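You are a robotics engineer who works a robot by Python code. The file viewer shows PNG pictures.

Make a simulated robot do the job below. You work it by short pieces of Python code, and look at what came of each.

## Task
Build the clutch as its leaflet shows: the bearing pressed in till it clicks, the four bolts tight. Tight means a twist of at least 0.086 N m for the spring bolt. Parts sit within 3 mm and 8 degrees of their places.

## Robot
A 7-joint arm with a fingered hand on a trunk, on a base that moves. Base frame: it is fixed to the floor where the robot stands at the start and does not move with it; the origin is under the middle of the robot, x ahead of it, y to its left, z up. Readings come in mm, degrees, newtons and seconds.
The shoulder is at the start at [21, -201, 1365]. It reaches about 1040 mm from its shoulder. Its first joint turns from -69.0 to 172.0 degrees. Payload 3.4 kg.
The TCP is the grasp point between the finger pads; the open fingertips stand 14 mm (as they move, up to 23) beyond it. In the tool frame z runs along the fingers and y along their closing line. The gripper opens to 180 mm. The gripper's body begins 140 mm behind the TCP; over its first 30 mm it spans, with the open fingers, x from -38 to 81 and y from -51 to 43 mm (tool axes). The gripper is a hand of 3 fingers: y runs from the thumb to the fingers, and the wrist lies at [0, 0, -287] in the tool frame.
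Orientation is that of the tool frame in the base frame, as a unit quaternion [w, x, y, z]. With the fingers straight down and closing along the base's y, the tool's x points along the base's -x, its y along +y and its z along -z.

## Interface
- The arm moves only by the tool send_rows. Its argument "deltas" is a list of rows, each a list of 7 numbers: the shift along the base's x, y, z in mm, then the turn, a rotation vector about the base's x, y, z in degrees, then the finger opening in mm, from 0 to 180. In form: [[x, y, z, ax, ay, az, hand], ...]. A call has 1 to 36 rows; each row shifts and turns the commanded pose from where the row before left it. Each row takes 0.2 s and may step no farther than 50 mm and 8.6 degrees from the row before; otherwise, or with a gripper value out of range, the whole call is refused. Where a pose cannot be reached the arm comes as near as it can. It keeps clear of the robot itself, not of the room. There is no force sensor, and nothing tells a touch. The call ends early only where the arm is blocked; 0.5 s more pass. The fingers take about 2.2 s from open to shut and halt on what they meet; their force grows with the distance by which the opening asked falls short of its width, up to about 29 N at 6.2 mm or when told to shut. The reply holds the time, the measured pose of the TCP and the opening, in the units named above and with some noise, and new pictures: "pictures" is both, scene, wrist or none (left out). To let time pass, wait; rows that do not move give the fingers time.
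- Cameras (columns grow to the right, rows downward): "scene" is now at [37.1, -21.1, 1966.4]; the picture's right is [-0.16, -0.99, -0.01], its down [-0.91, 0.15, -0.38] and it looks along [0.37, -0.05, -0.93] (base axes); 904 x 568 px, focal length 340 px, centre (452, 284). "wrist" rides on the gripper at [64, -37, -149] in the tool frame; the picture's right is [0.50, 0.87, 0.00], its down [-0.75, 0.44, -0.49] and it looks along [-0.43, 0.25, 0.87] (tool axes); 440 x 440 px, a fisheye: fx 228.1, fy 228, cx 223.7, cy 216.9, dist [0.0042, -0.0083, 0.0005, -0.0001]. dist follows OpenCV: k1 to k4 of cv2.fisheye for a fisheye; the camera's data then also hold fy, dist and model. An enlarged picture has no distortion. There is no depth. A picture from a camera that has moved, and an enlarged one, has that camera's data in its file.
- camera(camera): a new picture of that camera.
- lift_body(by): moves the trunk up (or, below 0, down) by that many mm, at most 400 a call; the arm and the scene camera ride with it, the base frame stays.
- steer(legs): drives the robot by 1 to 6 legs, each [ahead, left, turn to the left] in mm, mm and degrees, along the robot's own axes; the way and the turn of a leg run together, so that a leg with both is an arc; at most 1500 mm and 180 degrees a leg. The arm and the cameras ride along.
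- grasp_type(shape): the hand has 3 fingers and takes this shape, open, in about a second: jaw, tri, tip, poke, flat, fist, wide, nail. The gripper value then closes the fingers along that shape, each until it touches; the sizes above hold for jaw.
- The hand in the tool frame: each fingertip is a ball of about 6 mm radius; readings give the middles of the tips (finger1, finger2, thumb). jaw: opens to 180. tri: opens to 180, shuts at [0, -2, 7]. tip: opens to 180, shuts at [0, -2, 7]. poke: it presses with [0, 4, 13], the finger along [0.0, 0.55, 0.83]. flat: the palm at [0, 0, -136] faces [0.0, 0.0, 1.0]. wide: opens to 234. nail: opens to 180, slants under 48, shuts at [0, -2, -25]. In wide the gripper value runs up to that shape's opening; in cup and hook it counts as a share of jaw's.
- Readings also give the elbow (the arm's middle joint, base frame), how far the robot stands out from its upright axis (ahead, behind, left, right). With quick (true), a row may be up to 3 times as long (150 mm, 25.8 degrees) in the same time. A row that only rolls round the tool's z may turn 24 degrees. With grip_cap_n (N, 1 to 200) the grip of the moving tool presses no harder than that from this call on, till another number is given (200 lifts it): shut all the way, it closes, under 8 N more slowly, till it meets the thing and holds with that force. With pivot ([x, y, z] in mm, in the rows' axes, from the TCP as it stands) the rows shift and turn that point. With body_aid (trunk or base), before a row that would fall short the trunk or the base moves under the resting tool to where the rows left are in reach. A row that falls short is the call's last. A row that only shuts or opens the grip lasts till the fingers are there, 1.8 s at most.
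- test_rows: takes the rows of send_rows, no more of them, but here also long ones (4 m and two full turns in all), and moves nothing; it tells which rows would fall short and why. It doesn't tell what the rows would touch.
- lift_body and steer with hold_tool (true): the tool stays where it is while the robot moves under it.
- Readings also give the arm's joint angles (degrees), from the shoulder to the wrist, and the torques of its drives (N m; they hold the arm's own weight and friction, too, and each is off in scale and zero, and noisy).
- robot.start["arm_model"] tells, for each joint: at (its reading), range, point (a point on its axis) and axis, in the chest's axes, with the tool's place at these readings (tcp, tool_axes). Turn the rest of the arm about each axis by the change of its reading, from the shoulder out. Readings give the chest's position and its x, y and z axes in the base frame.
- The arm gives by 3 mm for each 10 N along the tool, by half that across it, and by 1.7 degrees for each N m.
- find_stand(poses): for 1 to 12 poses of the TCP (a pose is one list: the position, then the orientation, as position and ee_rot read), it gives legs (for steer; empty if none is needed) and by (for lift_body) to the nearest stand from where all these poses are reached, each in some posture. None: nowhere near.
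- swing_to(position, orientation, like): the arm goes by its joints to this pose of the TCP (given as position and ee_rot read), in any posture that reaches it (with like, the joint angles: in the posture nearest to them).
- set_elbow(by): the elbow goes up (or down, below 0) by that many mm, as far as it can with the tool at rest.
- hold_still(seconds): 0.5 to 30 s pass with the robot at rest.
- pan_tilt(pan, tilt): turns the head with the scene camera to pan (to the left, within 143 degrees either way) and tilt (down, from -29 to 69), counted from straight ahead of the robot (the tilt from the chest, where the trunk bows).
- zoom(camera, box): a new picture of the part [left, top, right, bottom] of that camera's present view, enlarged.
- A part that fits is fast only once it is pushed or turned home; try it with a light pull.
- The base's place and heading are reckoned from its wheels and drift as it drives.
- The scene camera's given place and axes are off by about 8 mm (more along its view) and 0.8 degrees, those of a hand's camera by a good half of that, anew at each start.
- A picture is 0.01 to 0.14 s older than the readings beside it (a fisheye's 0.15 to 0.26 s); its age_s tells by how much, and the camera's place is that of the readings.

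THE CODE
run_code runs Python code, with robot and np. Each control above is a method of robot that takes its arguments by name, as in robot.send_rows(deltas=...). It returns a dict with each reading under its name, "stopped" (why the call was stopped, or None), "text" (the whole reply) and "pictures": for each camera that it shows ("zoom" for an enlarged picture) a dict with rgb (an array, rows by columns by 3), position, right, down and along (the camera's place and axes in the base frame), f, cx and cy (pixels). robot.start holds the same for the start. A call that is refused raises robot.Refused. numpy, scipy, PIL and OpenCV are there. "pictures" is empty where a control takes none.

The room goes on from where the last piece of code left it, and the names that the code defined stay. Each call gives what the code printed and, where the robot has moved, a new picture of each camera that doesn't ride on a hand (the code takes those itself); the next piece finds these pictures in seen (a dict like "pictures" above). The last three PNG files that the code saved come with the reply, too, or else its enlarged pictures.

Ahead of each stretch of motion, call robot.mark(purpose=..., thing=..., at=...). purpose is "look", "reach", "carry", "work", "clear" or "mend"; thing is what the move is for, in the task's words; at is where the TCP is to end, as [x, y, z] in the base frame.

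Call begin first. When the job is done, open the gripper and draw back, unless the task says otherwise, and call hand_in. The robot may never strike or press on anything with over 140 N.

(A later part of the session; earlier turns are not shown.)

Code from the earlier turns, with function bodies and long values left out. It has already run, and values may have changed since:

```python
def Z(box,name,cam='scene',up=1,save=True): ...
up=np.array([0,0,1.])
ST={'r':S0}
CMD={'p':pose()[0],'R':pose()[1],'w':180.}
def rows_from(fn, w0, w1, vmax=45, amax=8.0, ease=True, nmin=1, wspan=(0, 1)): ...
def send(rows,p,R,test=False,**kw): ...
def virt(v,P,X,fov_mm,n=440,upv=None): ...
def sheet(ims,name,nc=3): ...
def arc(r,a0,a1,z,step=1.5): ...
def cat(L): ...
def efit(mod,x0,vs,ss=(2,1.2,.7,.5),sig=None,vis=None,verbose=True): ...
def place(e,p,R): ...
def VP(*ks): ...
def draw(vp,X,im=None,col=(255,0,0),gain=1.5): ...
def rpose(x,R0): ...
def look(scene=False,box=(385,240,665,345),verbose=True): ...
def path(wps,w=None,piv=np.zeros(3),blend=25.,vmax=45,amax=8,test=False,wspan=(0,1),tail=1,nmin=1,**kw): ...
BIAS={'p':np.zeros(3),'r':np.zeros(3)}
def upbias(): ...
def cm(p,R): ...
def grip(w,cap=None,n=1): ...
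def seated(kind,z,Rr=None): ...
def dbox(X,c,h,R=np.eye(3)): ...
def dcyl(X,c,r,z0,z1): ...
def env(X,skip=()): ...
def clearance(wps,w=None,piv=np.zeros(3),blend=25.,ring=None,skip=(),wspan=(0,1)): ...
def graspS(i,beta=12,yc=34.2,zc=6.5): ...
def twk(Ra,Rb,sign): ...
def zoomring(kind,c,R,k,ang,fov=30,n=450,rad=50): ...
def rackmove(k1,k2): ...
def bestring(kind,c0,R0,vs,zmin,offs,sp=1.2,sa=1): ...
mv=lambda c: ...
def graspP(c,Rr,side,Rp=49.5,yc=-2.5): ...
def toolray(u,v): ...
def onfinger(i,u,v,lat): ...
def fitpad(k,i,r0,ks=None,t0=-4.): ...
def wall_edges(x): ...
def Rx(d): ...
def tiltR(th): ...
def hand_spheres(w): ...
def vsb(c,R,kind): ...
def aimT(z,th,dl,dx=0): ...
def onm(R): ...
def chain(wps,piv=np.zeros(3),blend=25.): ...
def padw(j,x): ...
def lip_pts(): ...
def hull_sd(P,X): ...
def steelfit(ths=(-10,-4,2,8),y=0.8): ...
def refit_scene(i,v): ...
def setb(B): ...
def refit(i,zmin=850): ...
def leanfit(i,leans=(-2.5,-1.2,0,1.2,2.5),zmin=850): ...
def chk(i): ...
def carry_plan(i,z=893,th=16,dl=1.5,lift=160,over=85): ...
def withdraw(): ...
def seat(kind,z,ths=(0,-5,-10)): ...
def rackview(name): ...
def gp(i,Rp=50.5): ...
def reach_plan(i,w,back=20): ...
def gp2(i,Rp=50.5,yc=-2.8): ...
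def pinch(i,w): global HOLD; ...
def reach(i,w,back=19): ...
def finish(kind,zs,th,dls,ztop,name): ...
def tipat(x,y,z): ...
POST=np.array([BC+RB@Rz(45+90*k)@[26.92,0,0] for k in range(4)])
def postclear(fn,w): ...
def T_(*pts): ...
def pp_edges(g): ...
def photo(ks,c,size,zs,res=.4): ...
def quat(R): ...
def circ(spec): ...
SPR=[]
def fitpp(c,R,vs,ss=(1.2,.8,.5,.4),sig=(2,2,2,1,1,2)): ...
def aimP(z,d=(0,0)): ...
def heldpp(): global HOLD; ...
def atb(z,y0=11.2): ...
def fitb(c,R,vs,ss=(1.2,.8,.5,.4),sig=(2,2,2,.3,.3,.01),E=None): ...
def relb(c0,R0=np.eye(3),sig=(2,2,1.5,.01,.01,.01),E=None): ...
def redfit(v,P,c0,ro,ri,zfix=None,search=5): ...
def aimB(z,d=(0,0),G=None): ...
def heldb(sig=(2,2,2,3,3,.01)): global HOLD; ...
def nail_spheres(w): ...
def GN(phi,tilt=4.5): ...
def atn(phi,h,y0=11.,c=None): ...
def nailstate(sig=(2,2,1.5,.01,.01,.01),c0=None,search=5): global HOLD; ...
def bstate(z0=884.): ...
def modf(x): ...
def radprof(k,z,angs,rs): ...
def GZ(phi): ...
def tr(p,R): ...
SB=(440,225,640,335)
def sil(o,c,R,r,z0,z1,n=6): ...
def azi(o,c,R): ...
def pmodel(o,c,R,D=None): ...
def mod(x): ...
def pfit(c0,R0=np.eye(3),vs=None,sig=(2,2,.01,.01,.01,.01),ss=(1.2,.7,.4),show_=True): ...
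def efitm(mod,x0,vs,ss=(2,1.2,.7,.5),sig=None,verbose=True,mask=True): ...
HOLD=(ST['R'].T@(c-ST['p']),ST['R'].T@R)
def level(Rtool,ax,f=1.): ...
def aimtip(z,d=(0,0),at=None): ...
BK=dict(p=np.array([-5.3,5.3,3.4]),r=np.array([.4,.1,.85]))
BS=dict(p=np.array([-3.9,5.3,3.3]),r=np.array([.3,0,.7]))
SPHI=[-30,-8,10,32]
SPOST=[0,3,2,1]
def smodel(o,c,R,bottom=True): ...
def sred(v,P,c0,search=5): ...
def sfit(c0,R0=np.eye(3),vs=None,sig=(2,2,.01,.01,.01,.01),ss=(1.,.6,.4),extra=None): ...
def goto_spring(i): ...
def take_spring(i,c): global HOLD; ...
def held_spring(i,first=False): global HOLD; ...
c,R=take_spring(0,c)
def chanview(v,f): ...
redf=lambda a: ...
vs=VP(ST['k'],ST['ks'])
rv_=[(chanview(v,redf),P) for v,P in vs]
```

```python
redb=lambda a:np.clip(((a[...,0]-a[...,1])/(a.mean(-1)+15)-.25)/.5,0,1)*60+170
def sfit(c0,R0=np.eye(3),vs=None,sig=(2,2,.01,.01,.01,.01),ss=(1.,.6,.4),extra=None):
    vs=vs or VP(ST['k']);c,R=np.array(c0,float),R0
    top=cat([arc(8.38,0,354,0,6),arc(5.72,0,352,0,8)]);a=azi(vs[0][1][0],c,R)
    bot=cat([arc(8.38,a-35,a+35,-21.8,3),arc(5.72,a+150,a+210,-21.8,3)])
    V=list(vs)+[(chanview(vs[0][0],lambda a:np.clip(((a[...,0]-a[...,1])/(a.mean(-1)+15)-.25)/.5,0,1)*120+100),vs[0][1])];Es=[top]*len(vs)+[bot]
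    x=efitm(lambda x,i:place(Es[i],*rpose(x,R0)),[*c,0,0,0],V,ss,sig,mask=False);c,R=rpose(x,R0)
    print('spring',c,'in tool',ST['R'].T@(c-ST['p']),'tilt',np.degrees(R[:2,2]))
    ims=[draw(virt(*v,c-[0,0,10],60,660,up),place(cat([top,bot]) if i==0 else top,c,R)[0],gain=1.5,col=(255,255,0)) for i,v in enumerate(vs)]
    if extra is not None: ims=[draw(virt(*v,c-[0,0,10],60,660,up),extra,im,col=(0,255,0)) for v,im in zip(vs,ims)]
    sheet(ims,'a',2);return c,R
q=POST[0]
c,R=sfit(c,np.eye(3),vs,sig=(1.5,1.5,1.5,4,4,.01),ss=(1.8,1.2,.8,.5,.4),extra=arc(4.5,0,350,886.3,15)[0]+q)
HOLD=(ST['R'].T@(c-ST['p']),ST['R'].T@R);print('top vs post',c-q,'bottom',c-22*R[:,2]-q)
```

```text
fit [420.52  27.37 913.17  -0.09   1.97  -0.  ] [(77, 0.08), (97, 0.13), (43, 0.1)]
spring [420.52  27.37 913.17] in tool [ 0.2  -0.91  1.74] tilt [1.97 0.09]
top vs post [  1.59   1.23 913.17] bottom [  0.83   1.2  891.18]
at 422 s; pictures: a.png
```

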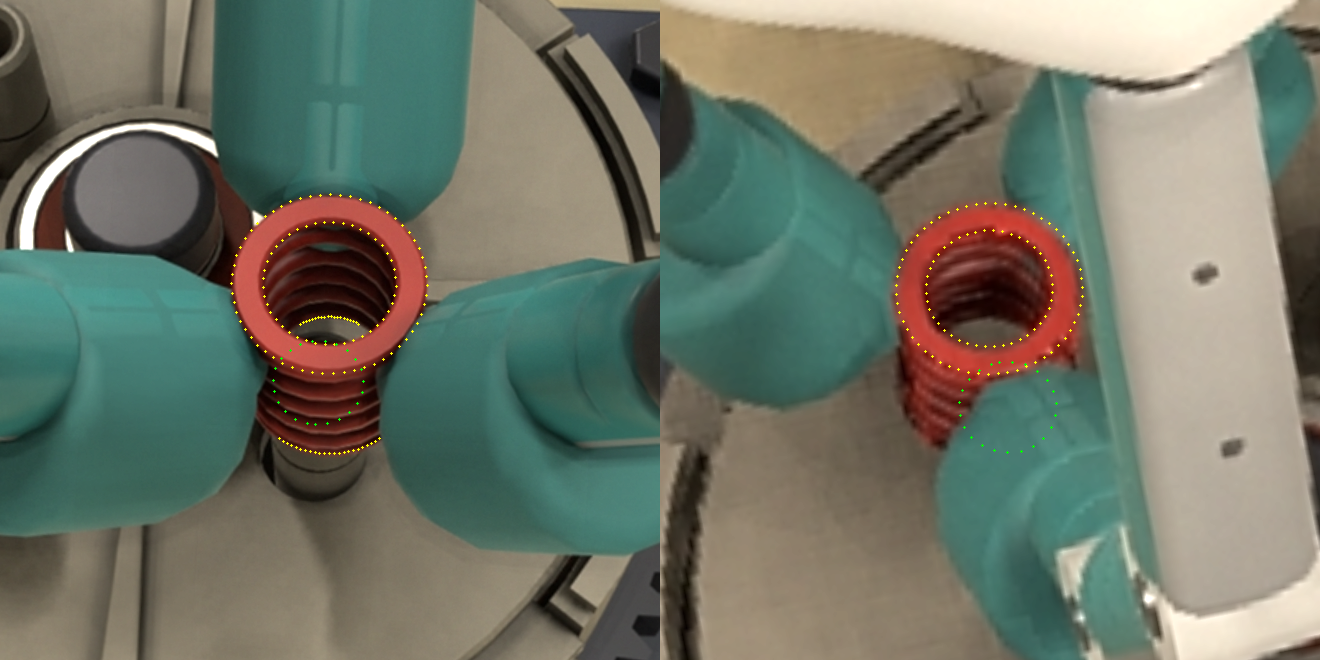

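```python
def seat_spring(i,c,R):
    q=POST[SPOST[i]];G=level(ST['R'],R[:,2],.8);tip=HOLD[0]-HOLD[1][:,2]*22
    w1=cm(q+[0,0,889.3]-G@tip,G)
    robot.mark(purpose='carry',thing='spring',at=[float(x) for x in w1[0]-[0,0,19]])
    ra,pa,Ra=rows_from(chain([w1],tip,2),0,0,4,3)
    send(ra+[[0,0,-1,0,0,0,0],[0,0,-2.5,0,0,0,0],[0,0,-3,0,0,0,0],[0,0,0,0,0,0,0],[0,0,0,0,0,0,0]],w1[0]-[0,0,6.5],Ra,pictures='none')
    zexp=CMD['p'][2]+BIAS['p'][2];h0=HOLD[0].copy()
    c,R=held_spring(i);b=c-22*R[:,2]-q
    assert b[2]<884.6 and np.hypot(*b[:2])<1.9,'spring not over the post'
    d=np.r_[-(c-q)[:2]*.7,892.3-c[2]]
    send([[*map(float,d*f),0,0,0,0] for f in (.3,.4,.3)]+[[0,0,0,0,0,0,0]],CMD['p']+d,CMD['R'],pictures='none')
    robot.mark(purpose='clear',thing='spring',at=[float(x) for x in CMD['p']])
    grip(23)
    look(True,box=SB);vs=VP(ST['k'],ST['ks']);c0=sred(*vs[0],q+[0,0,888.2],2)
    top=cat([arc(8.38,0,354,0,6),arc(5.72,0,352,0,8)])
    x=efit(lambda x:place(top,*rpose(x,np.eye(3))),[*c0,0,0,0],vs,(1.2,.8,.5,.4),(1.5,1.5,3,3,3,.01));c,R=rpose(x,np.eye(3))
    print('seated top vs post',c-q,'tilt',np.degrees(R[:2,2]))
    sheet([draw(virt(*v,c-[0,0,8],70,660,up),place(top,c,R)[0],gain=1.5,col=(255,255,0)) for v in vs],'a',2);return c,R
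c,R=seat_spring(0,c,R);SS={0:c}
```

```text
t 423.7 pos [417.7, 23.4, 906.6] q [-0.006, 0.964, -0.264, 0.017] w 16.1 stopped None
  joints [73.0, 48.7, -67.7, 119.0, -100.5, 101.5, 7.0] tq [18.06, 3.31, 9.43, 2.0, 0.75, -0.19, -0.03] tips [[10.3, 6.1, 6.2], [-9.9, 5.8, 6.3], [-0.1, -13.6, 6.2]]
  err [-5.28  3.36  2.82] [ 0.49 -0.38  0.23]
locate wrist [55, 0] med 0.03 d [-0.78  0.67 -1.38  0.01  0.18 -0.39]
w150 tool [417.8   25.98 908.09] minus cmd [-5.18  5.94  4.31] [ 0.47 -0.28  0.8 ]
locate scene [69, 24] med 0.03 d [-0.59 -0.45  0.55 -0.03  0.07 -0.04]
fit [418.79  26.93 906.75  -0.92  -0.21   0.  ] [(75, 0.07), (91, 0.09), (43, 0.2)]
spring [418.79  26.93 906.75] in tool [ 0.34 -1.29  1.38] tilt [0.24 0.61]
top vs post [ -0.14   0.8  906.75] bottom [ -0.23   0.56 884.75]
Traceback (most recent call last):
  File "code215", line 19, in <module>
    c,R=seat_spring(0,c,R);SS={0:c}
        ~~~~~~~~~~~^^^^^^^
  File "code215", line 9, in seat_spring
    assert b[2]<884.6 and np.hypot(*b[:2])<1.9,'spring not over the post'
           ^^^^^^^^^^^^^^^^^^^^^^^^^^^^^^^^^^^
AssertionError: spring not over the post
at 424 s; pictures: scene, a.png
```

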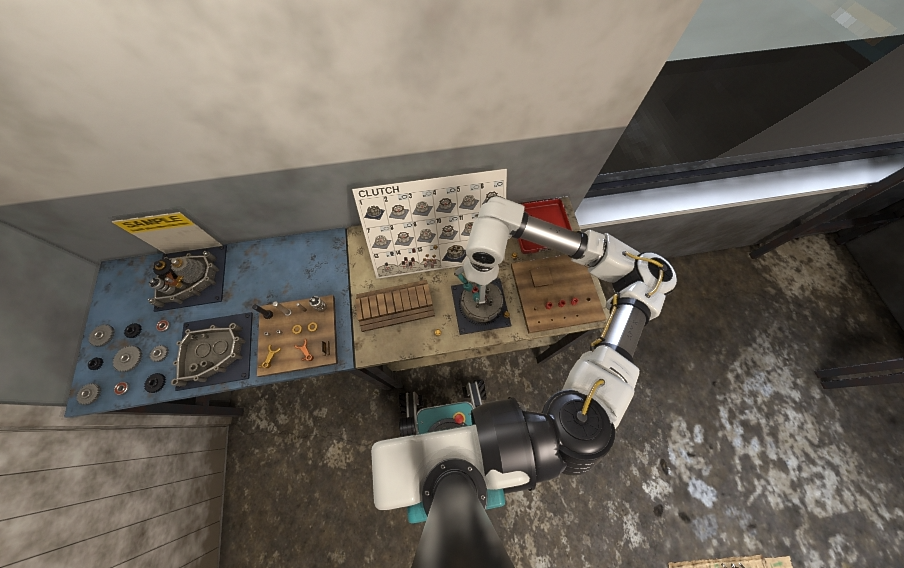

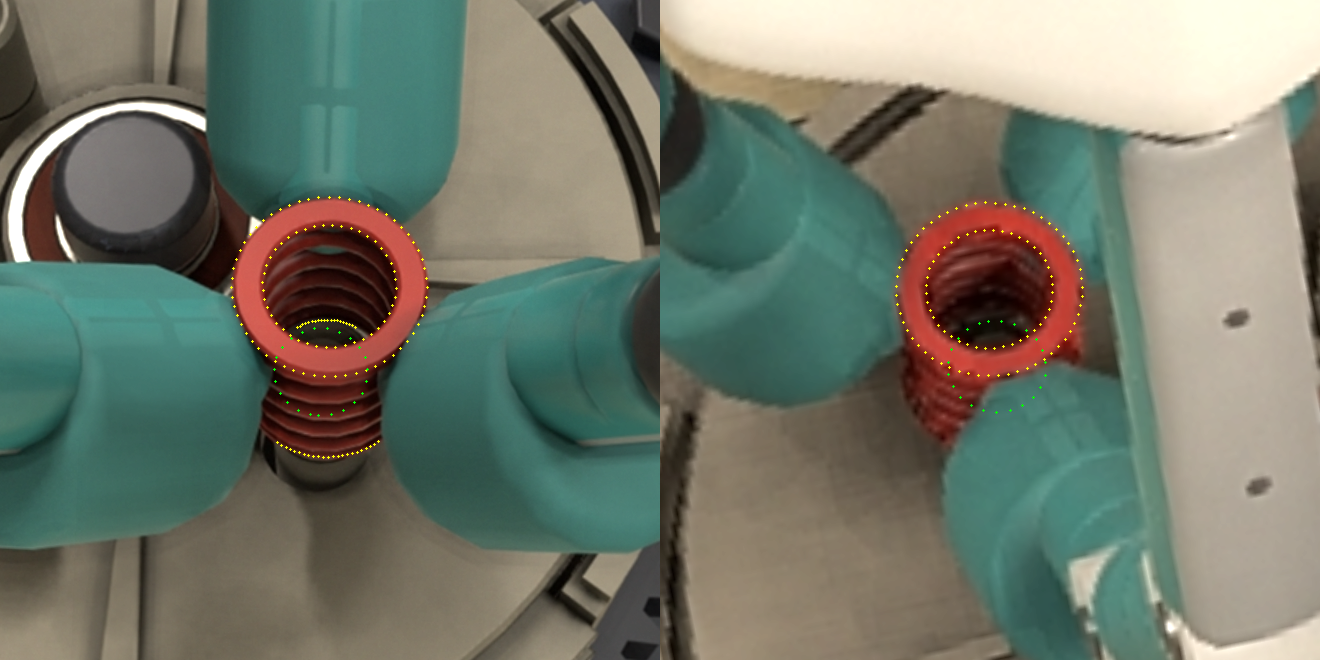

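```python
def enter_spring(i,c,R):
    q=POST[SPOST[i]];G=level(ST['R'],R[:,2],.8);tip=HOLD[0]-HOLD[1][:,2]*22
    w1=cm(q+[0,0,889.]-G@tip,G)
    robot.mark(purpose='carry',thing='spring',at=[float(x) for x in w1[0]-[0,0,19]])
    ra,pa,Ra=rows_from(chain([w1],tip,2),0,0,4,3)
    send(ra+[[0,0,-1,0,0,0,0],[0,0,-2.5,0,0,0,0],[0,0,-3,0,0,0,0],[0,0,0,0,0,0,0],[0,0,0,0,0,0,0]],w1[0]-[0,0,6.5],Ra,pictures='none')
    c,R=held_spring(i);b=c-22*R[:,2]-q
    assert b[2]<885.6 and np.hypot(*b[:2])<1.7,'spring not over the post'
    return c,R
def finish_spring(i,c):
    q=POST[SPOST[i]];d=np.r_[-(c-q)[:2]*.7,892.-c[2]]
    send([[*map(float,d*f),0,0,0,0] for f in (.3,.4,.3)]+[[0,0,0,0,0,0,0]],CMD['p']+d,CMD['R'],pictures='none')
    robot.mark(purpose='clear',thing='spring',at=[float(x) for x in CMD['p']])
    grip(23)
    look(True,box=SB);vs=VP(ST['k'],ST['ks']);c0=sred(*vs[0],q+[0,0,888.2],2)
    top=cat([arc(8.38,0,354,0,6),arc(5.72,0,352,0,8)])
    x=efit(lambda x:place(top,*rpose(x,np.eye(3))),[*c0,0,0,0],vs,(1.2,.8,.5,.4),(1.5,1.5,3,3,3,.01));c,R=rpose(x,np.eye(3))
    print('seated top vs post',c-q,'tilt',np.degrees(R[:2,2]))
    sheet([draw(virt(*v,c-[0,0,8],70,660,up),place(top,c,R)[0],gain=1.5,col=(255,255,0)) for v in vs],'a',2);return c,R
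c=ST['p']+ST['R']@HOLD[0]
c,R=finish_spring(0,c);SS={0:c}
```

```text
t 425.0 pos [418.4, 24.1, 893.2] q [-0.006, 0.965, -0.263, 0.017] w 16.1 stopped None
  joints [71.6, 49.0, -68.4, 118.9, -102.0, 100.2, 6.6] tq [17.97, 3.67, 9.28, 2.24, 0.75, -0.16, -0.04] tips [[9.9, 5.8, 6.5], [-9.9, 5.8, 6.3], [-0.1, -13.6, 6.2]]
  err [-4.68  4.62  4.16] [ 0.49 -0.38  0.37]
t 426.5 pos [418.4, 24.0, 893.2] q [-0.006, 0.964, -0.264, 0.017] w 21.6 stopped None
  joints [71.6, 49.0, -68.4, 118.9, -102.0, 100.2, 6.6] tq [17.76, 3.02, 8.89, 1.75, 0.61, -0.26, -0.1] tips [[13.0, 7.8, 7.1], [-13.7, 6.7, 5.6], [0.4, -16.0, 6.4]]
  err [-4.68  4.52  4.16] [ 0.49 -0.38  0.23]
locate wrist [51, 0] med 0.04 d [-1.9   0.6   0.09  0.02  0.25 -0.34]
w151 tool [417.66  25.14 892.84] minus cmd [-5.42  5.66  3.81] [ 0.51 -0.3   0.8 ]
locate scene [68, 24] med 0.03 d [-0.53 -0.5   0.54 -0.03  0.07 -0.04]
fit [418.93  26.45 887.78  -0.13   1.97   0.  ] [(100, 0.07), (103, 0.13)] of 103
seated top vs post [  0.01   0.31 887.78] tilt [1.97 0.13]
at 427 s; pictures: scene, a.png
```

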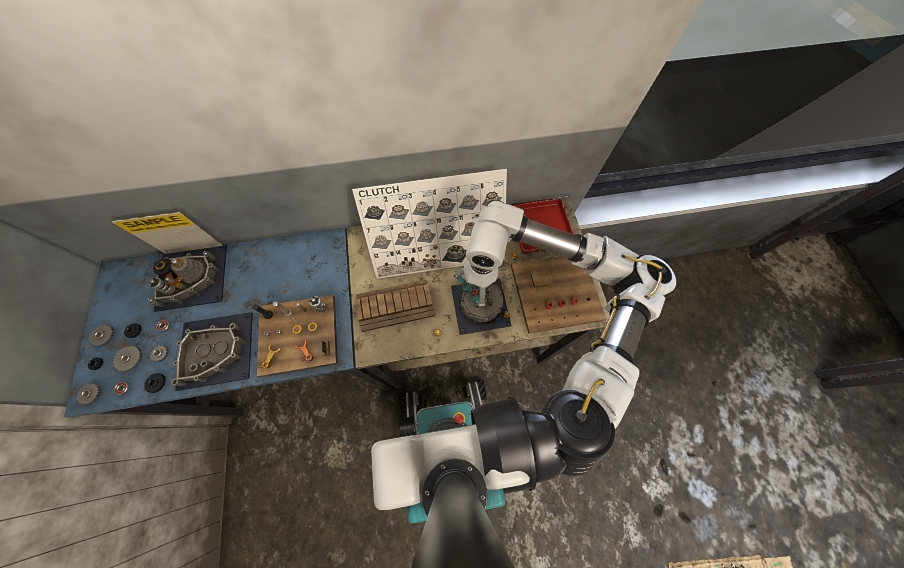

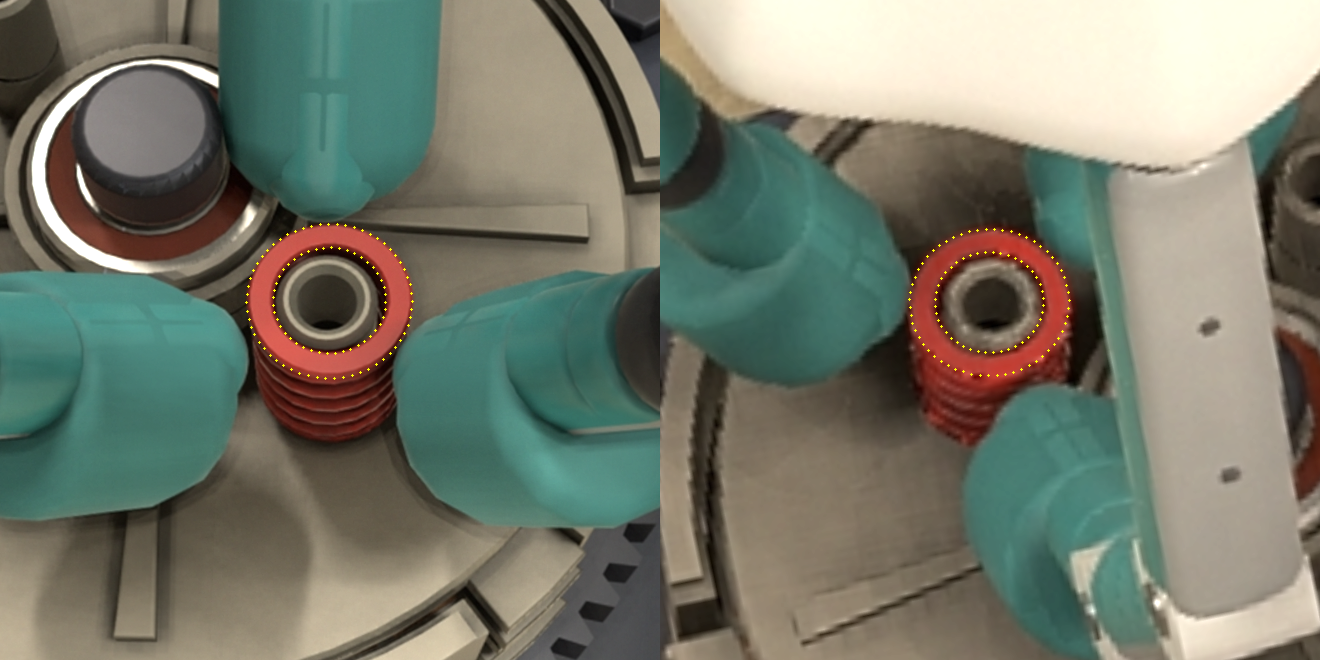

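```python
def goto_spring(i):
    G=GZ(SPHI[i]);s=np.r_[SPR[i][:2],840.8]
    w1=(CMD['p']+[0,0,max(918-ST['p'][2],12)],CMD['R']);setb(BS)
    w2=cm([s[0]+8,min(s[1]+45,-95),897],G);w3=cm(s+[0,0,28],G);w4=cm(s+[0,0,2.3],G)
    robot.mark(purpose='reach',thing='spring',at=[float(x) for x in w4[0]])
    ra,pa,Ra=rows_from(chain([w1,w2,w3,(w4[0]+[0,0,8],w4[1])],np.zeros(3),11),CMD['w'],30,36,8,wspan=(.2,.7))
    send(ra+[[0,0,-5,0,0,0,30],[0,0,-3,0,0,0,30]]+[[0,0,0,0,0,0,30]]*3,w4[0],Ra,pictures='none')
    look(True,box=SB);BS['p']=ST['p']-CMD['p']
    vs=VP(ST['k']);c0=sred(*vs[0],s);c,R=sfit(c0);assert np.hypot(*(c-ST['p'])[:2])<3.5;return c,R
def held_spring(i,first=False):
    global HOLD
    q=POST[SPOST[i]];look(True,box=SB);upbias()
    if first: BK['p']=BIAS['p'].copy();BK['r']=BIAS['r'].copy()
    vs=VP(ST['k'],ST['ks']);c0=sred(*vs[0],ST['p']+ST['R']@HOLD[0],2.5)
    c,R=sfit(c0,ST['R']@HOLD[1],vs,sig=(1.5,1.5,1.2,4,4,.01),ss=(1.8,1.2,.8,.5,.4),extra=arc(4.5,0,350,886.3,15)[0]+q)
    HOLD=(ST['R'].T@(c-ST['p']),ST['R'].T@R);print('top vs post',c-q,'bottom',c-22*R[:,2]-q);return c,R
c,R=goto_spring(1);c,R=take_spring(1,c)
```

```text
t 429.4 pos [361.9, -198.0, 842.6] q [0.0, 0.997, -0.074, 0.002] w 30.1 stopped None
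  joints [59.0, 86.1, -67.3, 120.6, -98.3, 81.1, -46.7] tq [9.56, 9.52, 9.39, 1.75, 0.82, -0.17, -0.05] tips [[18.0, 9.9, 6.7], [-18.7, 10.5, 7.2], [0.3, -20.9, 7.2]]
  err [-4.24  2.91  3.07] [ 0.28 -0.23  0.21]
locate wrist [6, 0] med 0.04 d [ 0.66  0.87 -0.43  0.12  0.26 -0.26]
w152 tool [ 362.18 -196.25  842.06] minus cmd [-3.96  4.66  2.53] [ 0.32 -0.38  0.6 ]
locate scene [78, 56] med 0.02 d [ 0.04 -0.63  0.54 -0.04  0.04 -0.04]
fit [ 361.2  -195.79  840.8    -0.      0.     -0.  ] [(103, 0.05), (33, 0.12)]
spring [ 361.2  -195.79  840.8 ] in tool [-1.05 -0.32  1.25] tilt [0. 0.]
t 430.9 pos [359.4, -196.7, 842.7] q [0.0, 0.997, -0.074, 0.002] w 14.8 stopped None
  joints [59.0, 86.3, -67.3, 120.9, -98.2, 81.1, -46.6] tq [9.64, 9.55, 9.37, 1.74, 0.86, -0.09, -0.03] tips [[9.7, 7.5, 7.5], [-10.0, 6.4, 6.7], [-0.4, -11.6, 6.8]]
  err [-5.79  3.45  2.13] [ 0.28 -0.23  0.21]
t 433.2 pos [420.0, -13.9, 915.2] q [-0.001, 0.997, -0.076, -0.002] w 14.7 stopped None
  joints [73.1, 54.0, -67.1, 117.5, -97.5, 101.1, -20.9] tq [17.9, 3.95, 9.5, 1.75, 0.88, -0.18, -0.09] tips [[9.7, 7.5, 7.5], [-10.0, 6.4, 6.7], [-0.4, -11.6, 6.8]]
  err [-4.44  2.96  2.64] [ 0.26 -0.12  0.05]
locate wrist [47, 4] med 0.03 d [-0.3   0.07 -1.31 -0.15  0.2  -0.31]
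w153 tool [419.75 -12.09 914.68] minus cmd [-4.69  4.77  2.12] [ 0.21 -0.13  0.64]
locate scene [64, 31] med 0.03 d [-0.23 -0.36  0.59 -0.03  0.06 -0.04]
fit [419.36 -11.92 913.15  -0.9    1.79   0.  ] [(73, 0.15), (89, 0.14), (42, 0.04)]
spring [419.36 -11.92 913.15] in tool [-0.4  -0.12  1.53] tilt [2.39 0.85]
top vs post [ -0.41   0.01 913.15] bottom [ -1.33  -0.32 891.18]
at 433 s; pictures: scene, a.png
```

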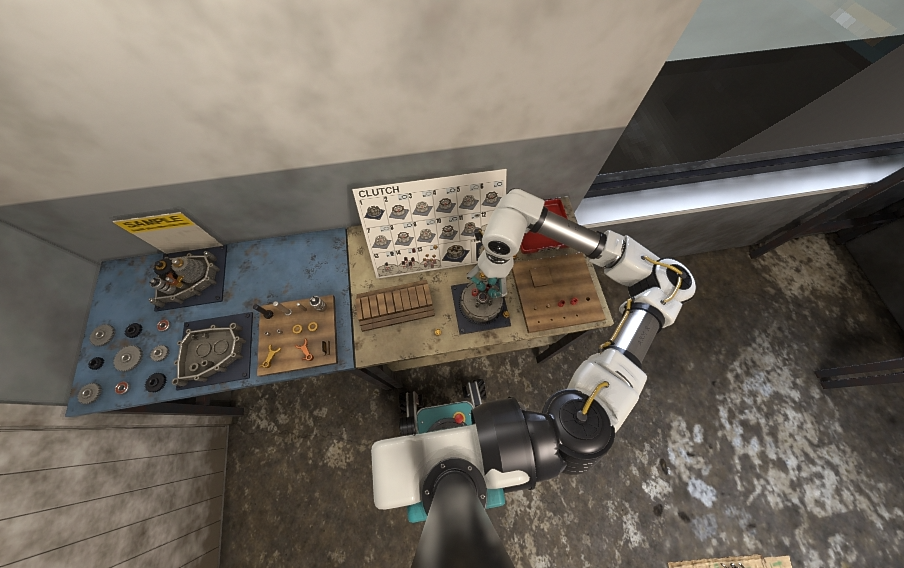

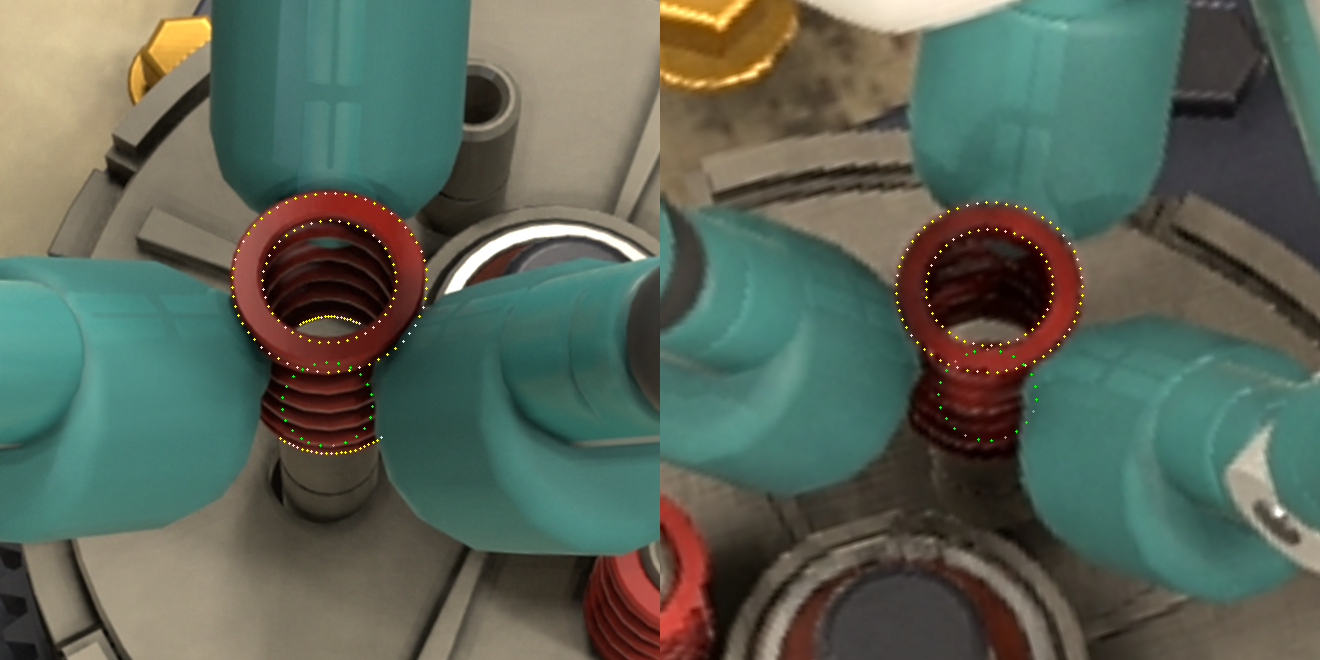

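```python
c_,R_=c.copy(),R.copy()
for k,s in (('w148',SPR[0]),('w152',SPR[1])):
    v=VP(k);c0=sred(*v[0],np.r_[s[:2],840.8]);sfit(c0,np.eye(3),v,sig=(1.5,1.5,.01,4,4,.01),ss=(1.2,.8,.5,.4))
c,R=c_,R_
```

```text
fit [ 360.59 -155.65  840.8     0.26    0.38   -0.  ] [(103, 0.07), (40, 0.06)]
spring [ 360.59 -155.65  840.8 ] in tool [-37.97 150.54  73.92] tilt [ 0.38 -0.26]
fit [ 361.24 -195.77  840.8    -0.32    0.33   -0.  ] [(103, 0.05), (30, 0.02)]
spring [ 361.24 -195.77  840.8 ] in tool [-31.64 190.16  73.86] tilt [0.33 0.32]
at 433 s; pictures: a.png
```

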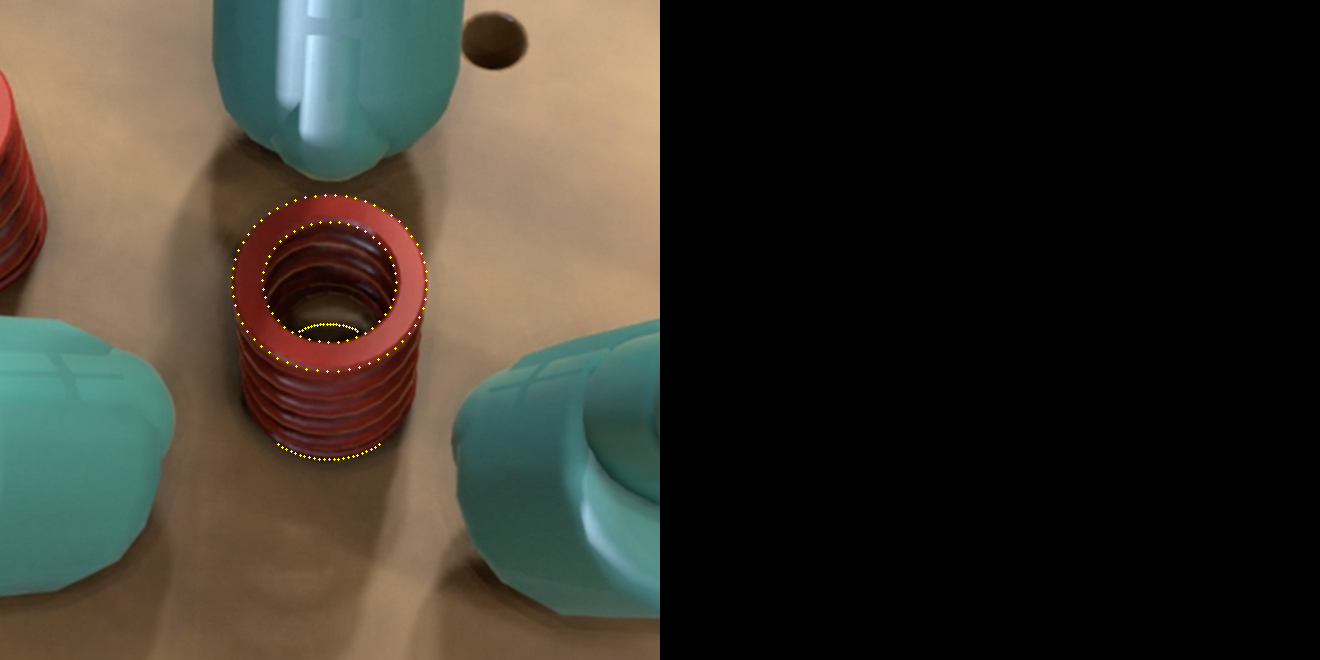

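```python
c,R=enter_spring(1,c,R);c,R=finish_spring(1,c);SS[3]=c
```

```text
t 434.5 pos [420.6, -13.7, 906.6] q [-0.009, 0.997, -0.074, 0.013] w 13.7 stopped None
  joints [71.9, 55.2, -67.0, 119.0, -99.2, 98.9, -20.9] tq [17.22, 3.48, 9.44, 1.61, 0.65, -0.42, -0.03] tips [[10.4, 6.2, 6.3], [-10.5, 6.5, 6.0], [0.3, -12.8, 8.1]]
  err [-4.39  3.12  2.68] [0.38 0.01 0.28]
locate wrist [47, 5] med 0.03 d [-1.15  1.26 -0.45 -0.04  0.11 -0.4 ]
w154 tool [420.17 -11.42 907.5 ] minus cmd [-4.81  5.4   3.59] [ 0.44 -0.09  0.75]
locate scene [61, 32] med 0.04 d [-0.45 -0.54  0.55 -0.03  0.07 -0.04]
fit [420.11 -11.18 905.79  -0.95   0.66  -0.  ] [(70, 0.08), (87, 0.09), (23, 0.03)]
spring [420.11 -11.18 905.79] in tool [-0.14 -0.19  1.72] tilt [1.18 0.9 ]
top vs post [  0.34   0.75 905.79] bottom [ -0.12   0.4  883.79]
t 435.8 pos [420.2, -13.2, 893.4] q [-0.009, 0.997, -0.074, 0.013] w 14.4 stopped None
  joints [70.6, 55.4, -67.6, 119.1, -100.7, 97.6, -21.1] tq [16.57, 3.99, 9.35, 2.65, 0.99, -0.38, 0.0] tips [[10.4, 6.2, 6.3], [-10.5, 5.9, 5.7], [0.3, -12.8, 8.1]]
  err [-4.55  4.14  3.27] [0.38 0.01 0.28]
t 437.1 pos [419.8, -12.8, 893.3] q [-0.009, 0.997, -0.074, 0.013] w 21.8 stopped None
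  joints [70.6, 55.4, -67.6, 119.2, -100.6, 97.6, -21.0] tq [17.56, 4.3, 9.45, 2.07, 0.8, -0.15, -0.04] tips [[14.0, 8.7, 7.2], [-14.6, 9.6, 7.1], [0.2, -18.1, 6.9]]
  err [-4.95  4.54  3.17] [0.38 0.01 0.28]
locate wrist [41, 3] med 0.03 d [-0.75  0.22  0.26  0.06  0.12 -0.33]
w155 tool [418.8  -11.39 892.47] minus cmd [-5.94  5.96  2.34] [ 0.47 -0.1   0.75]
locate scene [59, 32] med 0.03 d [-0.61 -0.4   0.51 -0.03  0.07 -0.04]
fit [419.87 -11.49 887.77  -0.42   1.18  -0.  ] [(98, 0.06), (103, 0.11)] of 103
seated top vs post [  0.09   0.44 887.77] tilt [1.18 0.42]
at 437 s; pictures: scene, a.png
```

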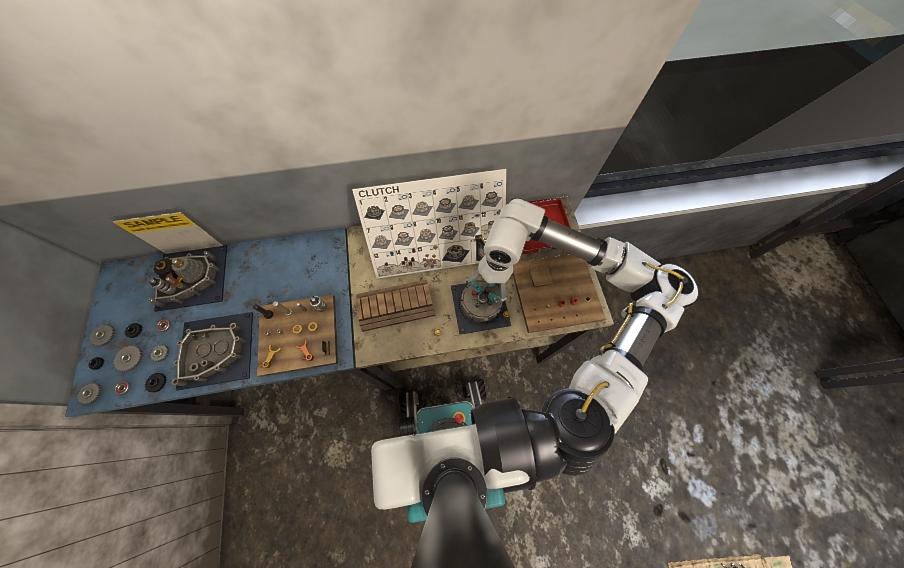

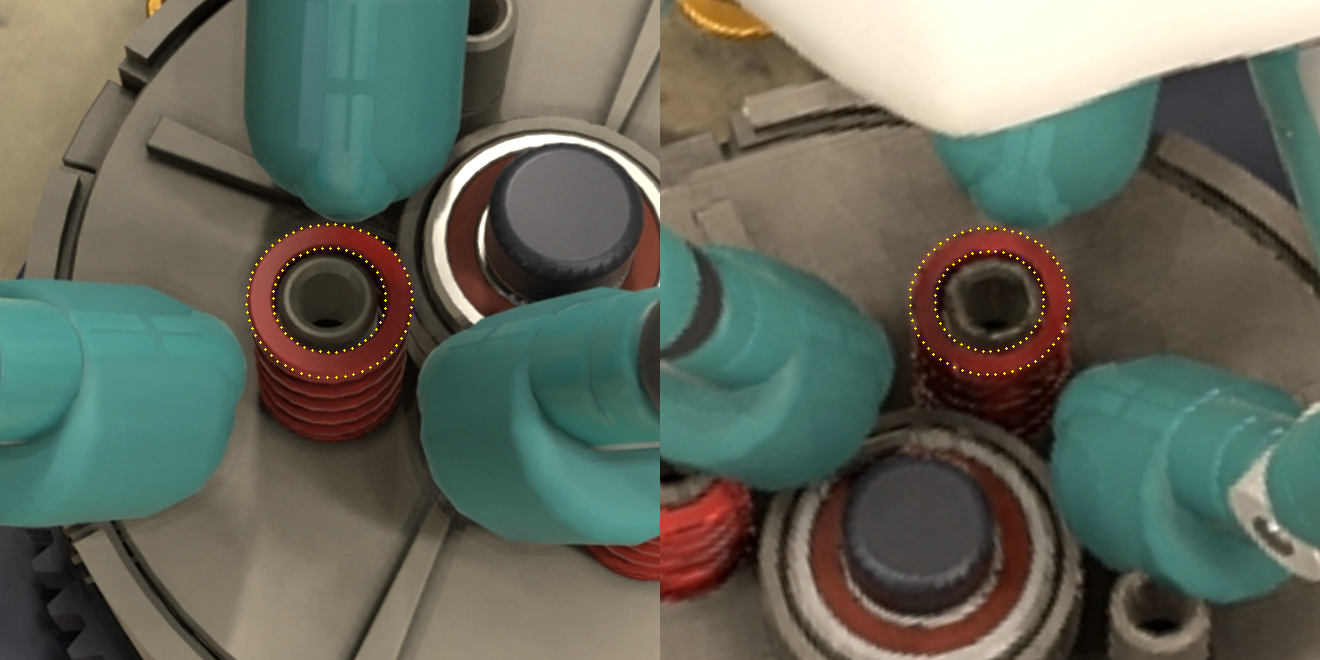

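```python
print(ST['r']['clock'],CMD,ST['k'],SS)
r=robot.camera(camera='scene');print(r['text'][:700])
Z([450,265,610,335],'z1')
```

```text
437.1 {'p': array([424.75, -17.34, 890.13]), 'R': array([[ 0.99, -0.15,  0.03],
       [-0.15, -0.99,  0.01],
       [ 0.03, -0.01, -1.  ]]), 'w': 23} w155 {0: array([418.93,  26.45, 887.78]), 3: array([419.87, -11.49, 887.77])}
taken
at 437 s; pictures: z1.png
```

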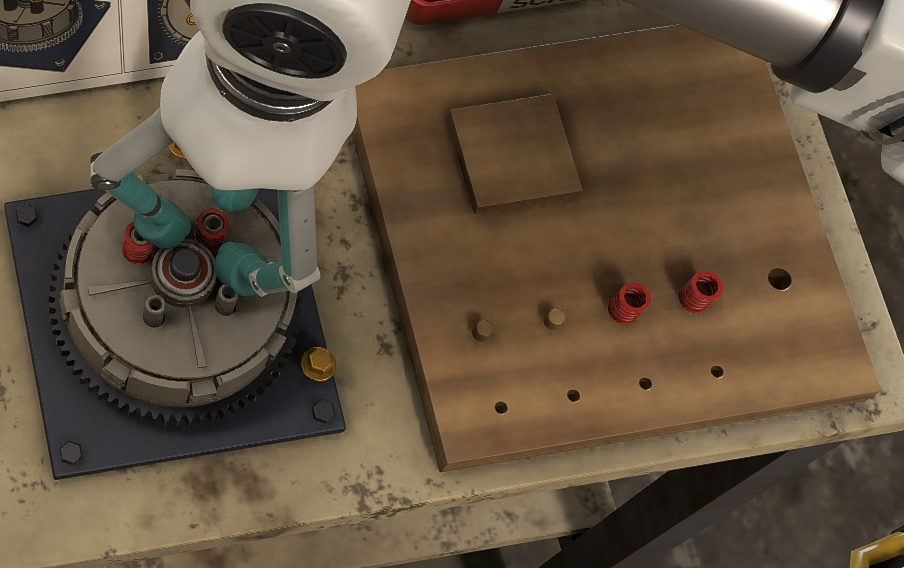

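```python
c,R=goto_spring(2);c,R=take_spring(2,c)
```

```text
t 440.0 pos [361.6, -238.2, 844.4] q [0.0, 0.997, 0.081, 0.0] w 29.0 stopped None
  joints [58.3, 90.2, -67.8, 117.1, -96.2, 78.7, -71.6] tq [8.49, 10.93, 9.29, 1.49, 0.8, -0.2, -0.08] tips [[18.6, 11.0, 8.4], [-17.4, 11.3, 8.5], [0.0, -20.9, 6.4]]
  err [-4.9   2.16  3.83] [ 0.3  -0.   -0.01]
locate wrist [4, 0] med 0.03 d [-0.54 -0.12 -1.01  0.12  0.11 -0.22]
w156 tool [ 362.57 -236.17  844.22] minus cmd [-3.93  4.2   3.65] [ 0.43 -0.21  0.39]
locate scene [74, 56] med 0.02 d [ 0.09 -0.59  0.5  -0.04  0.03 -0.04]
fit [ 362.13 -235.67  840.8    -0.      0.      0.  ] [(103, 0.05), (37, 0.12)]
spring [ 362.13 -235.67  840.8 ] in tool [-0.37 -0.56  3.42] tilt [0. 0.]
t 441.3 pos [363.1, -237.3, 844.7] q [0.0, 0.997, 0.081, 0.0] w 15.4 stopped None
  joints [58.2, 90.1, -67.8, 117.1, -96.3, 78.6, -71.5] tq [8.59, 10.87, 9.44, 1.52, 0.84, -0.17, -0.03] tips [[11.3, 5.6, 6.4], [-9.6, 5.9, 7.0], [-0.3, -13.1, 7.5]]
  err [-2.89  2.28  5.25] [ 0.3  -0.   -0.01]
t 443.8 pos [381.8, -13.4, 916.0] q [0.0, 0.996, 0.086, -0.002] w 15.2 stopped None
  joints [72.5, 56.1, -66.9, 124.2, -96.2, 101.3, -34.4] tq [16.18, 4.11, 9.2, 2.04, 0.84, -0.19, -0.1] tips [[11.3, 5.6, 6.4], [-10.5, 4.8, 5.9], [-0.3, -13.1, 7.5]]
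  err [-4.52  3.65  2.82] [0.19 0.1  0.51]
locate wrist [49, 3] med 0.02 d [-0.43  0.45 -0.44 -0.07  0.17 -0.26]
w157 tool [380.58 -11.75 916.84] minus cmd [-5.74  5.3   3.66] [0.22 0.22 0.88]
locate scene [53, 38] med 0.03 d [-0.81 -0.31  0.56 -0.02  0.09 -0.04]
fit [380.75 -10.68 915.03  -1.59   0.21  -0.  ] [(78, 0.1), (93, 0.12), (43, 0.08)]
spring [380.75 -10.68 915.03] in tool [ 0.37 -1.02  1.8 ] tilt [0.75 1.72]
top vs post [ -0.96   2.1  915.03] bottom [ -1.25   1.44 893.05]
at 444 s; pictures: scene, a.png
```

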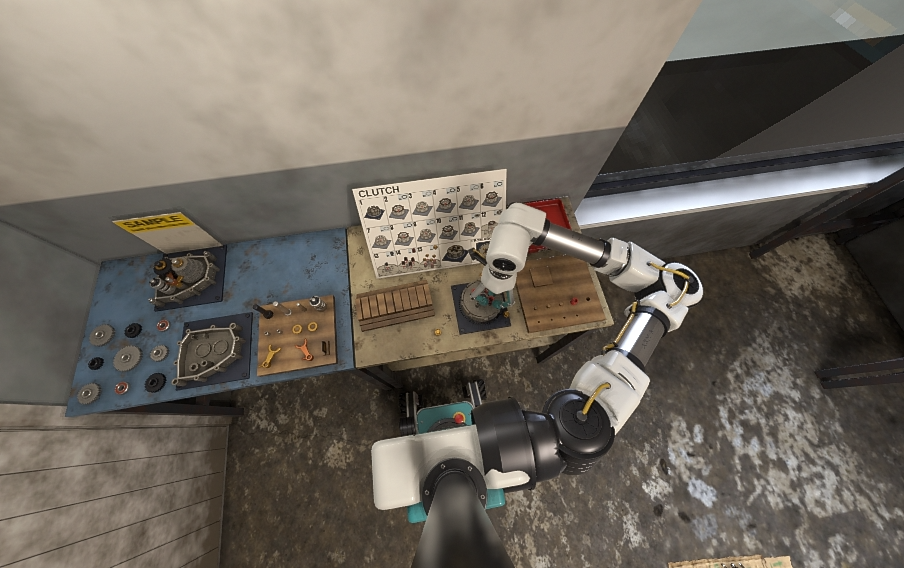

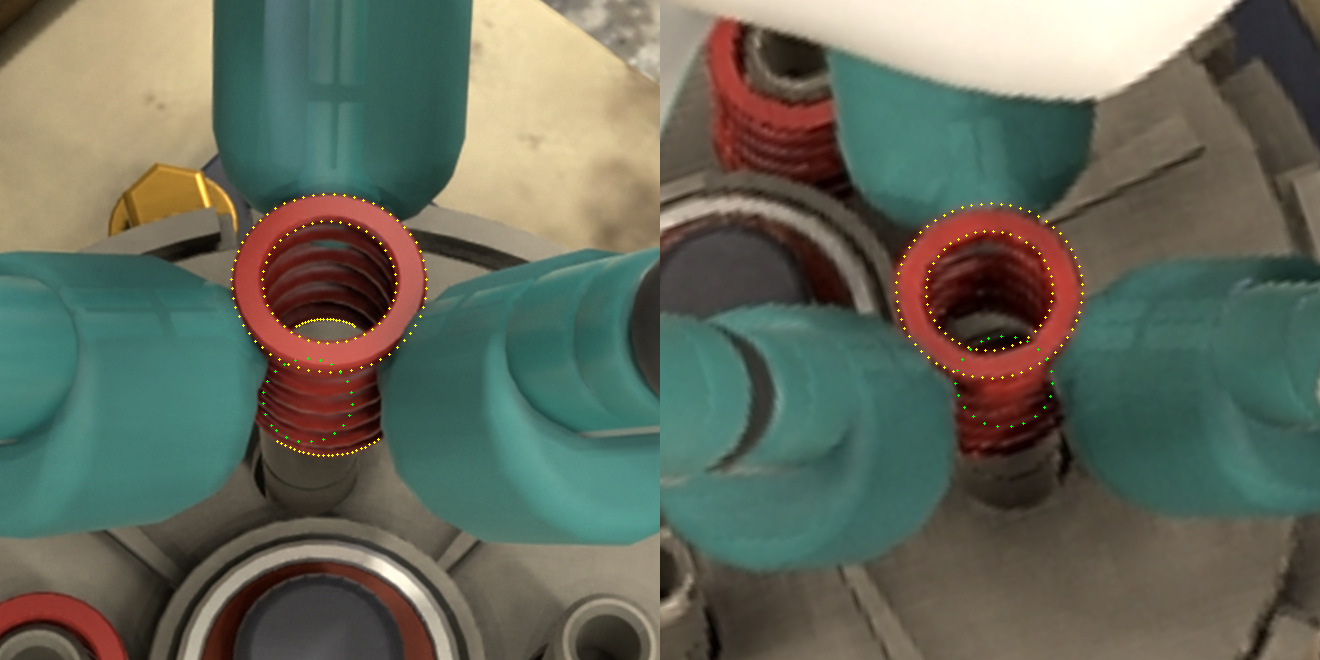

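```python
c,R=enter_spring(2,c,R);c,R=finish_spring(2,c);SS[2]=c
```

```text
t 445.3 pos [382.3, -16.8, 905.9] q [-0.014, 0.996, 0.085, 0.004] w 15.8 stopped None
  joints [70.8, 58.1, -66.6, 124.6, -97.2, 98.4, -36.2] tq [15.91, 4.31, 8.81, 1.81, 0.72, -0.22, -0.02] tips [[11.0, 6.7, 6.6], [-9.5, 6.0, 5.8], [-0.3, -13.1, 7.5]]
  err [-5.02  2.26  3.29] [0.48 0.16 0.39]
locate wrist [48, 2] med 0.03 d [-0.72  0.84 -0.91  0.04  0.12 -0.39]
w158 tool [382.15 -13.74 906.65] minus cmd [-5.17  5.32  4.03] [0.55 0.17 0.93]
locate scene [54, 47] med 0.03 d [-0.72 -0.56  0.57 -0.04  0.08 -0.04]
fit [382.51 -12.77 905.06  -0.23   0.91   0.  ] [(77, 0.05), (92, 0.11), (23, 0.02)]
spring [382.51 -12.77 905.06] in tool [ 0.51 -0.84  1.62] tilt [1.01 0.25]
top vs post [  0.8    0.01 905.06] bottom [  0.41  -0.09 883.06]
t 446.3 pos [382.1, -18.3, 893.9] q [-0.014, 0.996, 0.085, 0.004] w 15.8 stopped None
  joints [69.5, 58.4, -67.3, 124.6, -98.6, 97.2, -36.5] tq [15.58, 4.61, 8.73, 1.73, 0.79, -0.23, -0.11] tips [[11.0, 6.7, 6.6], [-9.5, 6.0, 5.8], [-0.3, -13.1, 7.5]]
  err [-4.66  0.76  4.34] [0.48 0.16 0.39]
t 447.8 pos [382.5, -18.3, 894.0] q [-0.014, 0.996, 0.085, 0.004] w 22.8 stopped None
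  joints [69.5, 58.3, -67.3, 124.5, -98.6, 97.2, -36.6] tq [16.21, 4.29, 9.0, 2.03, 0.89, -0.12, -0.05] tips [[15.1, 7.6, 7.5], [-15.3, 9.2, 6.1], [0.3, -17.2, 7.1]]
  err [-4.26  0.76  4.44] [0.48 0.16 0.39]
locate wrist [47, 1] med 0.02 d [ 0.37  0.51  0.24  0.01  0.11 -0.36]
w159 tool [381.58 -14.32 893.51] minus cmd [-5.18  4.74  3.95] [0.59 0.15 0.93]
locate scene [52, 48] med 0.03 d [-0.92 -0.51  0.59 -0.03  0.09 -0.05]
fit [382.16 -12.7  887.88   2.18   1.37  -0.  ] [(103, 0.06), (103, 0.09)] of 103
seated top vs post [  0.44   0.08 887.88] tilt [ 1.37 -2.18]
at 448 s; pictures: scene, a.png
```

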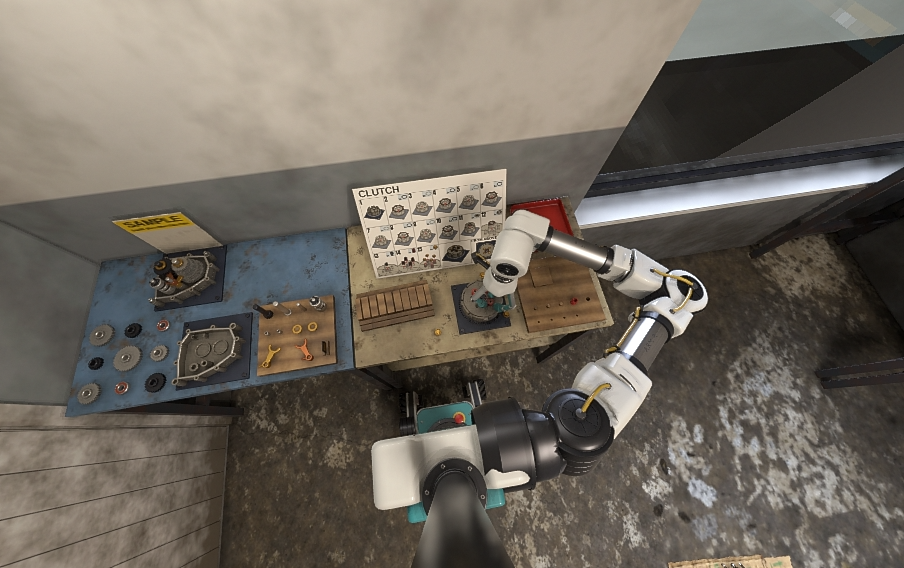

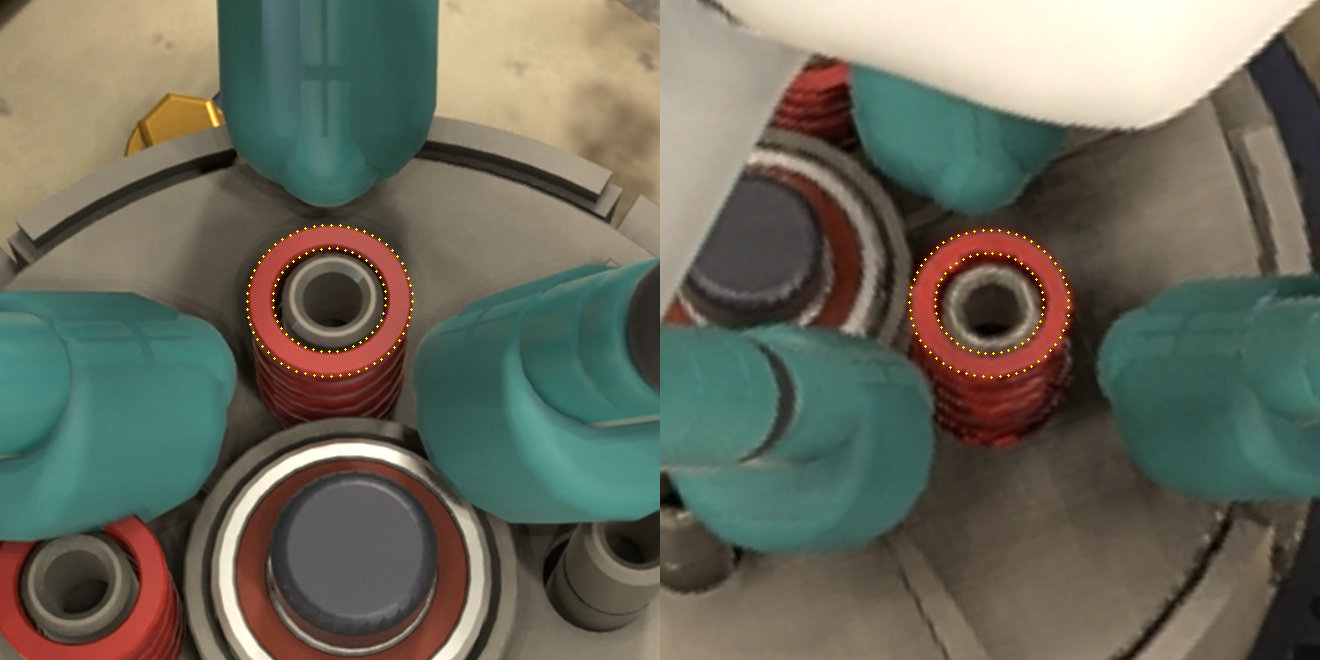

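```python
SPHI[3]=44
c,R=goto_spring(3);c,R=take_spring(3,c)
```

```text
t 450.9 pos [363.4, -277.4, 842.1] q [0.0, 0.929, 0.37, 0.0] w 29.6 stopped None
  joints [57.4, 93.2, -68.2, 112.9, -94.1, 76.5, -112.7] tq [7.76, 11.55, 9.56, 1.41, 0.76, -0.19, 0.01] tips [[18.1, 10.3, 6.5], [-18.3, 11.1, 7.3], [0.5, -21.7, 7.4]]
  err [-3.91  2.51  2.65] [ 0.3  -0.    0.13]
locate wrist [3, 0] med 0.08 d [ 1.14  0.4   1.91 -0.07 -0.01 -0.35]
w160 tool [ 364.73 -276.47  840.53] minus cmd [-2.58  3.44  1.08] [0.32 0.12 0.56]
locate scene [73, 55] med 0.02 d [ 0.13 -0.57  0.5  -0.04  0.04 -0.04]
fit [ 363.55 -276.56  840.8    -0.      0.     -0.  ] [(103, 0.04), (31, 0.29)]
spring [ 363.55 -276.56  840.8 ] in tool [-0.92 -0.75 -0.27] tilt [0. 0.]
t 452.5 pos [362.4, -276.8, 845.1] q [0.0, 0.929, 0.37, 0.001] w 13.9 stopped None
  joints [57.5, 93.6, -68.0, 113.3, -93.9, 76.6, -112.6] tq [7.91, 10.98, 9.8, 1.34, 0.94, -0.06, -0.04] tips [[10.4, 6.0, 6.9], [-10.9, 6.8, 7.2], [0.9, -13.2, 7.0]]
  err [-3.52  2.99  3.08] [ 0.34 -0.11  0.13]
t 455.4 pos [380.7, 22.1, 915.3] q [-0.002, 0.929, 0.37, 0.001] w 14.6 stopped None
  joints [72.8, 50.1, -67.5, 123.7, -97.4, 102.4, -63.0] tq [17.15, 3.28, 9.25, 1.98, 0.93, -0.2, -0.09] tips [[10.4, 6.0, 6.9], [-10.7, 5.9, 6.6], [0.9, -13.2, 7.0]]
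  err [-5.55  1.76  3.66] [0.48 0.2  0.31]
locate wrist [42, 8] med 0.04 d [-1.42  0.07  0.18 -0.11  0.19 -0.29]
w161 tool [380.5   24.3  915.77] minus cmd [-5.75  3.96  4.13] [0.39 0.26 0.73]
locate scene [59, 27] med 0.03 d [-0.57 -0.23  0.53 -0.02  0.07 -0.04]
fit [379.75  24.94 913.35  -1.98   0.6   -0.  ] [(75, 0.05), (88, 0.11), (43, 0.09)]
spring [379.75  24.94 913.35] in tool [-0.1  -0.97  2.42] tilt [0.52 1.83]
top vs post [ -1.11  -0.34 913.35] bottom [ -1.31  -1.04 891.37]
at 455 s; pictures: scene, a.png
```

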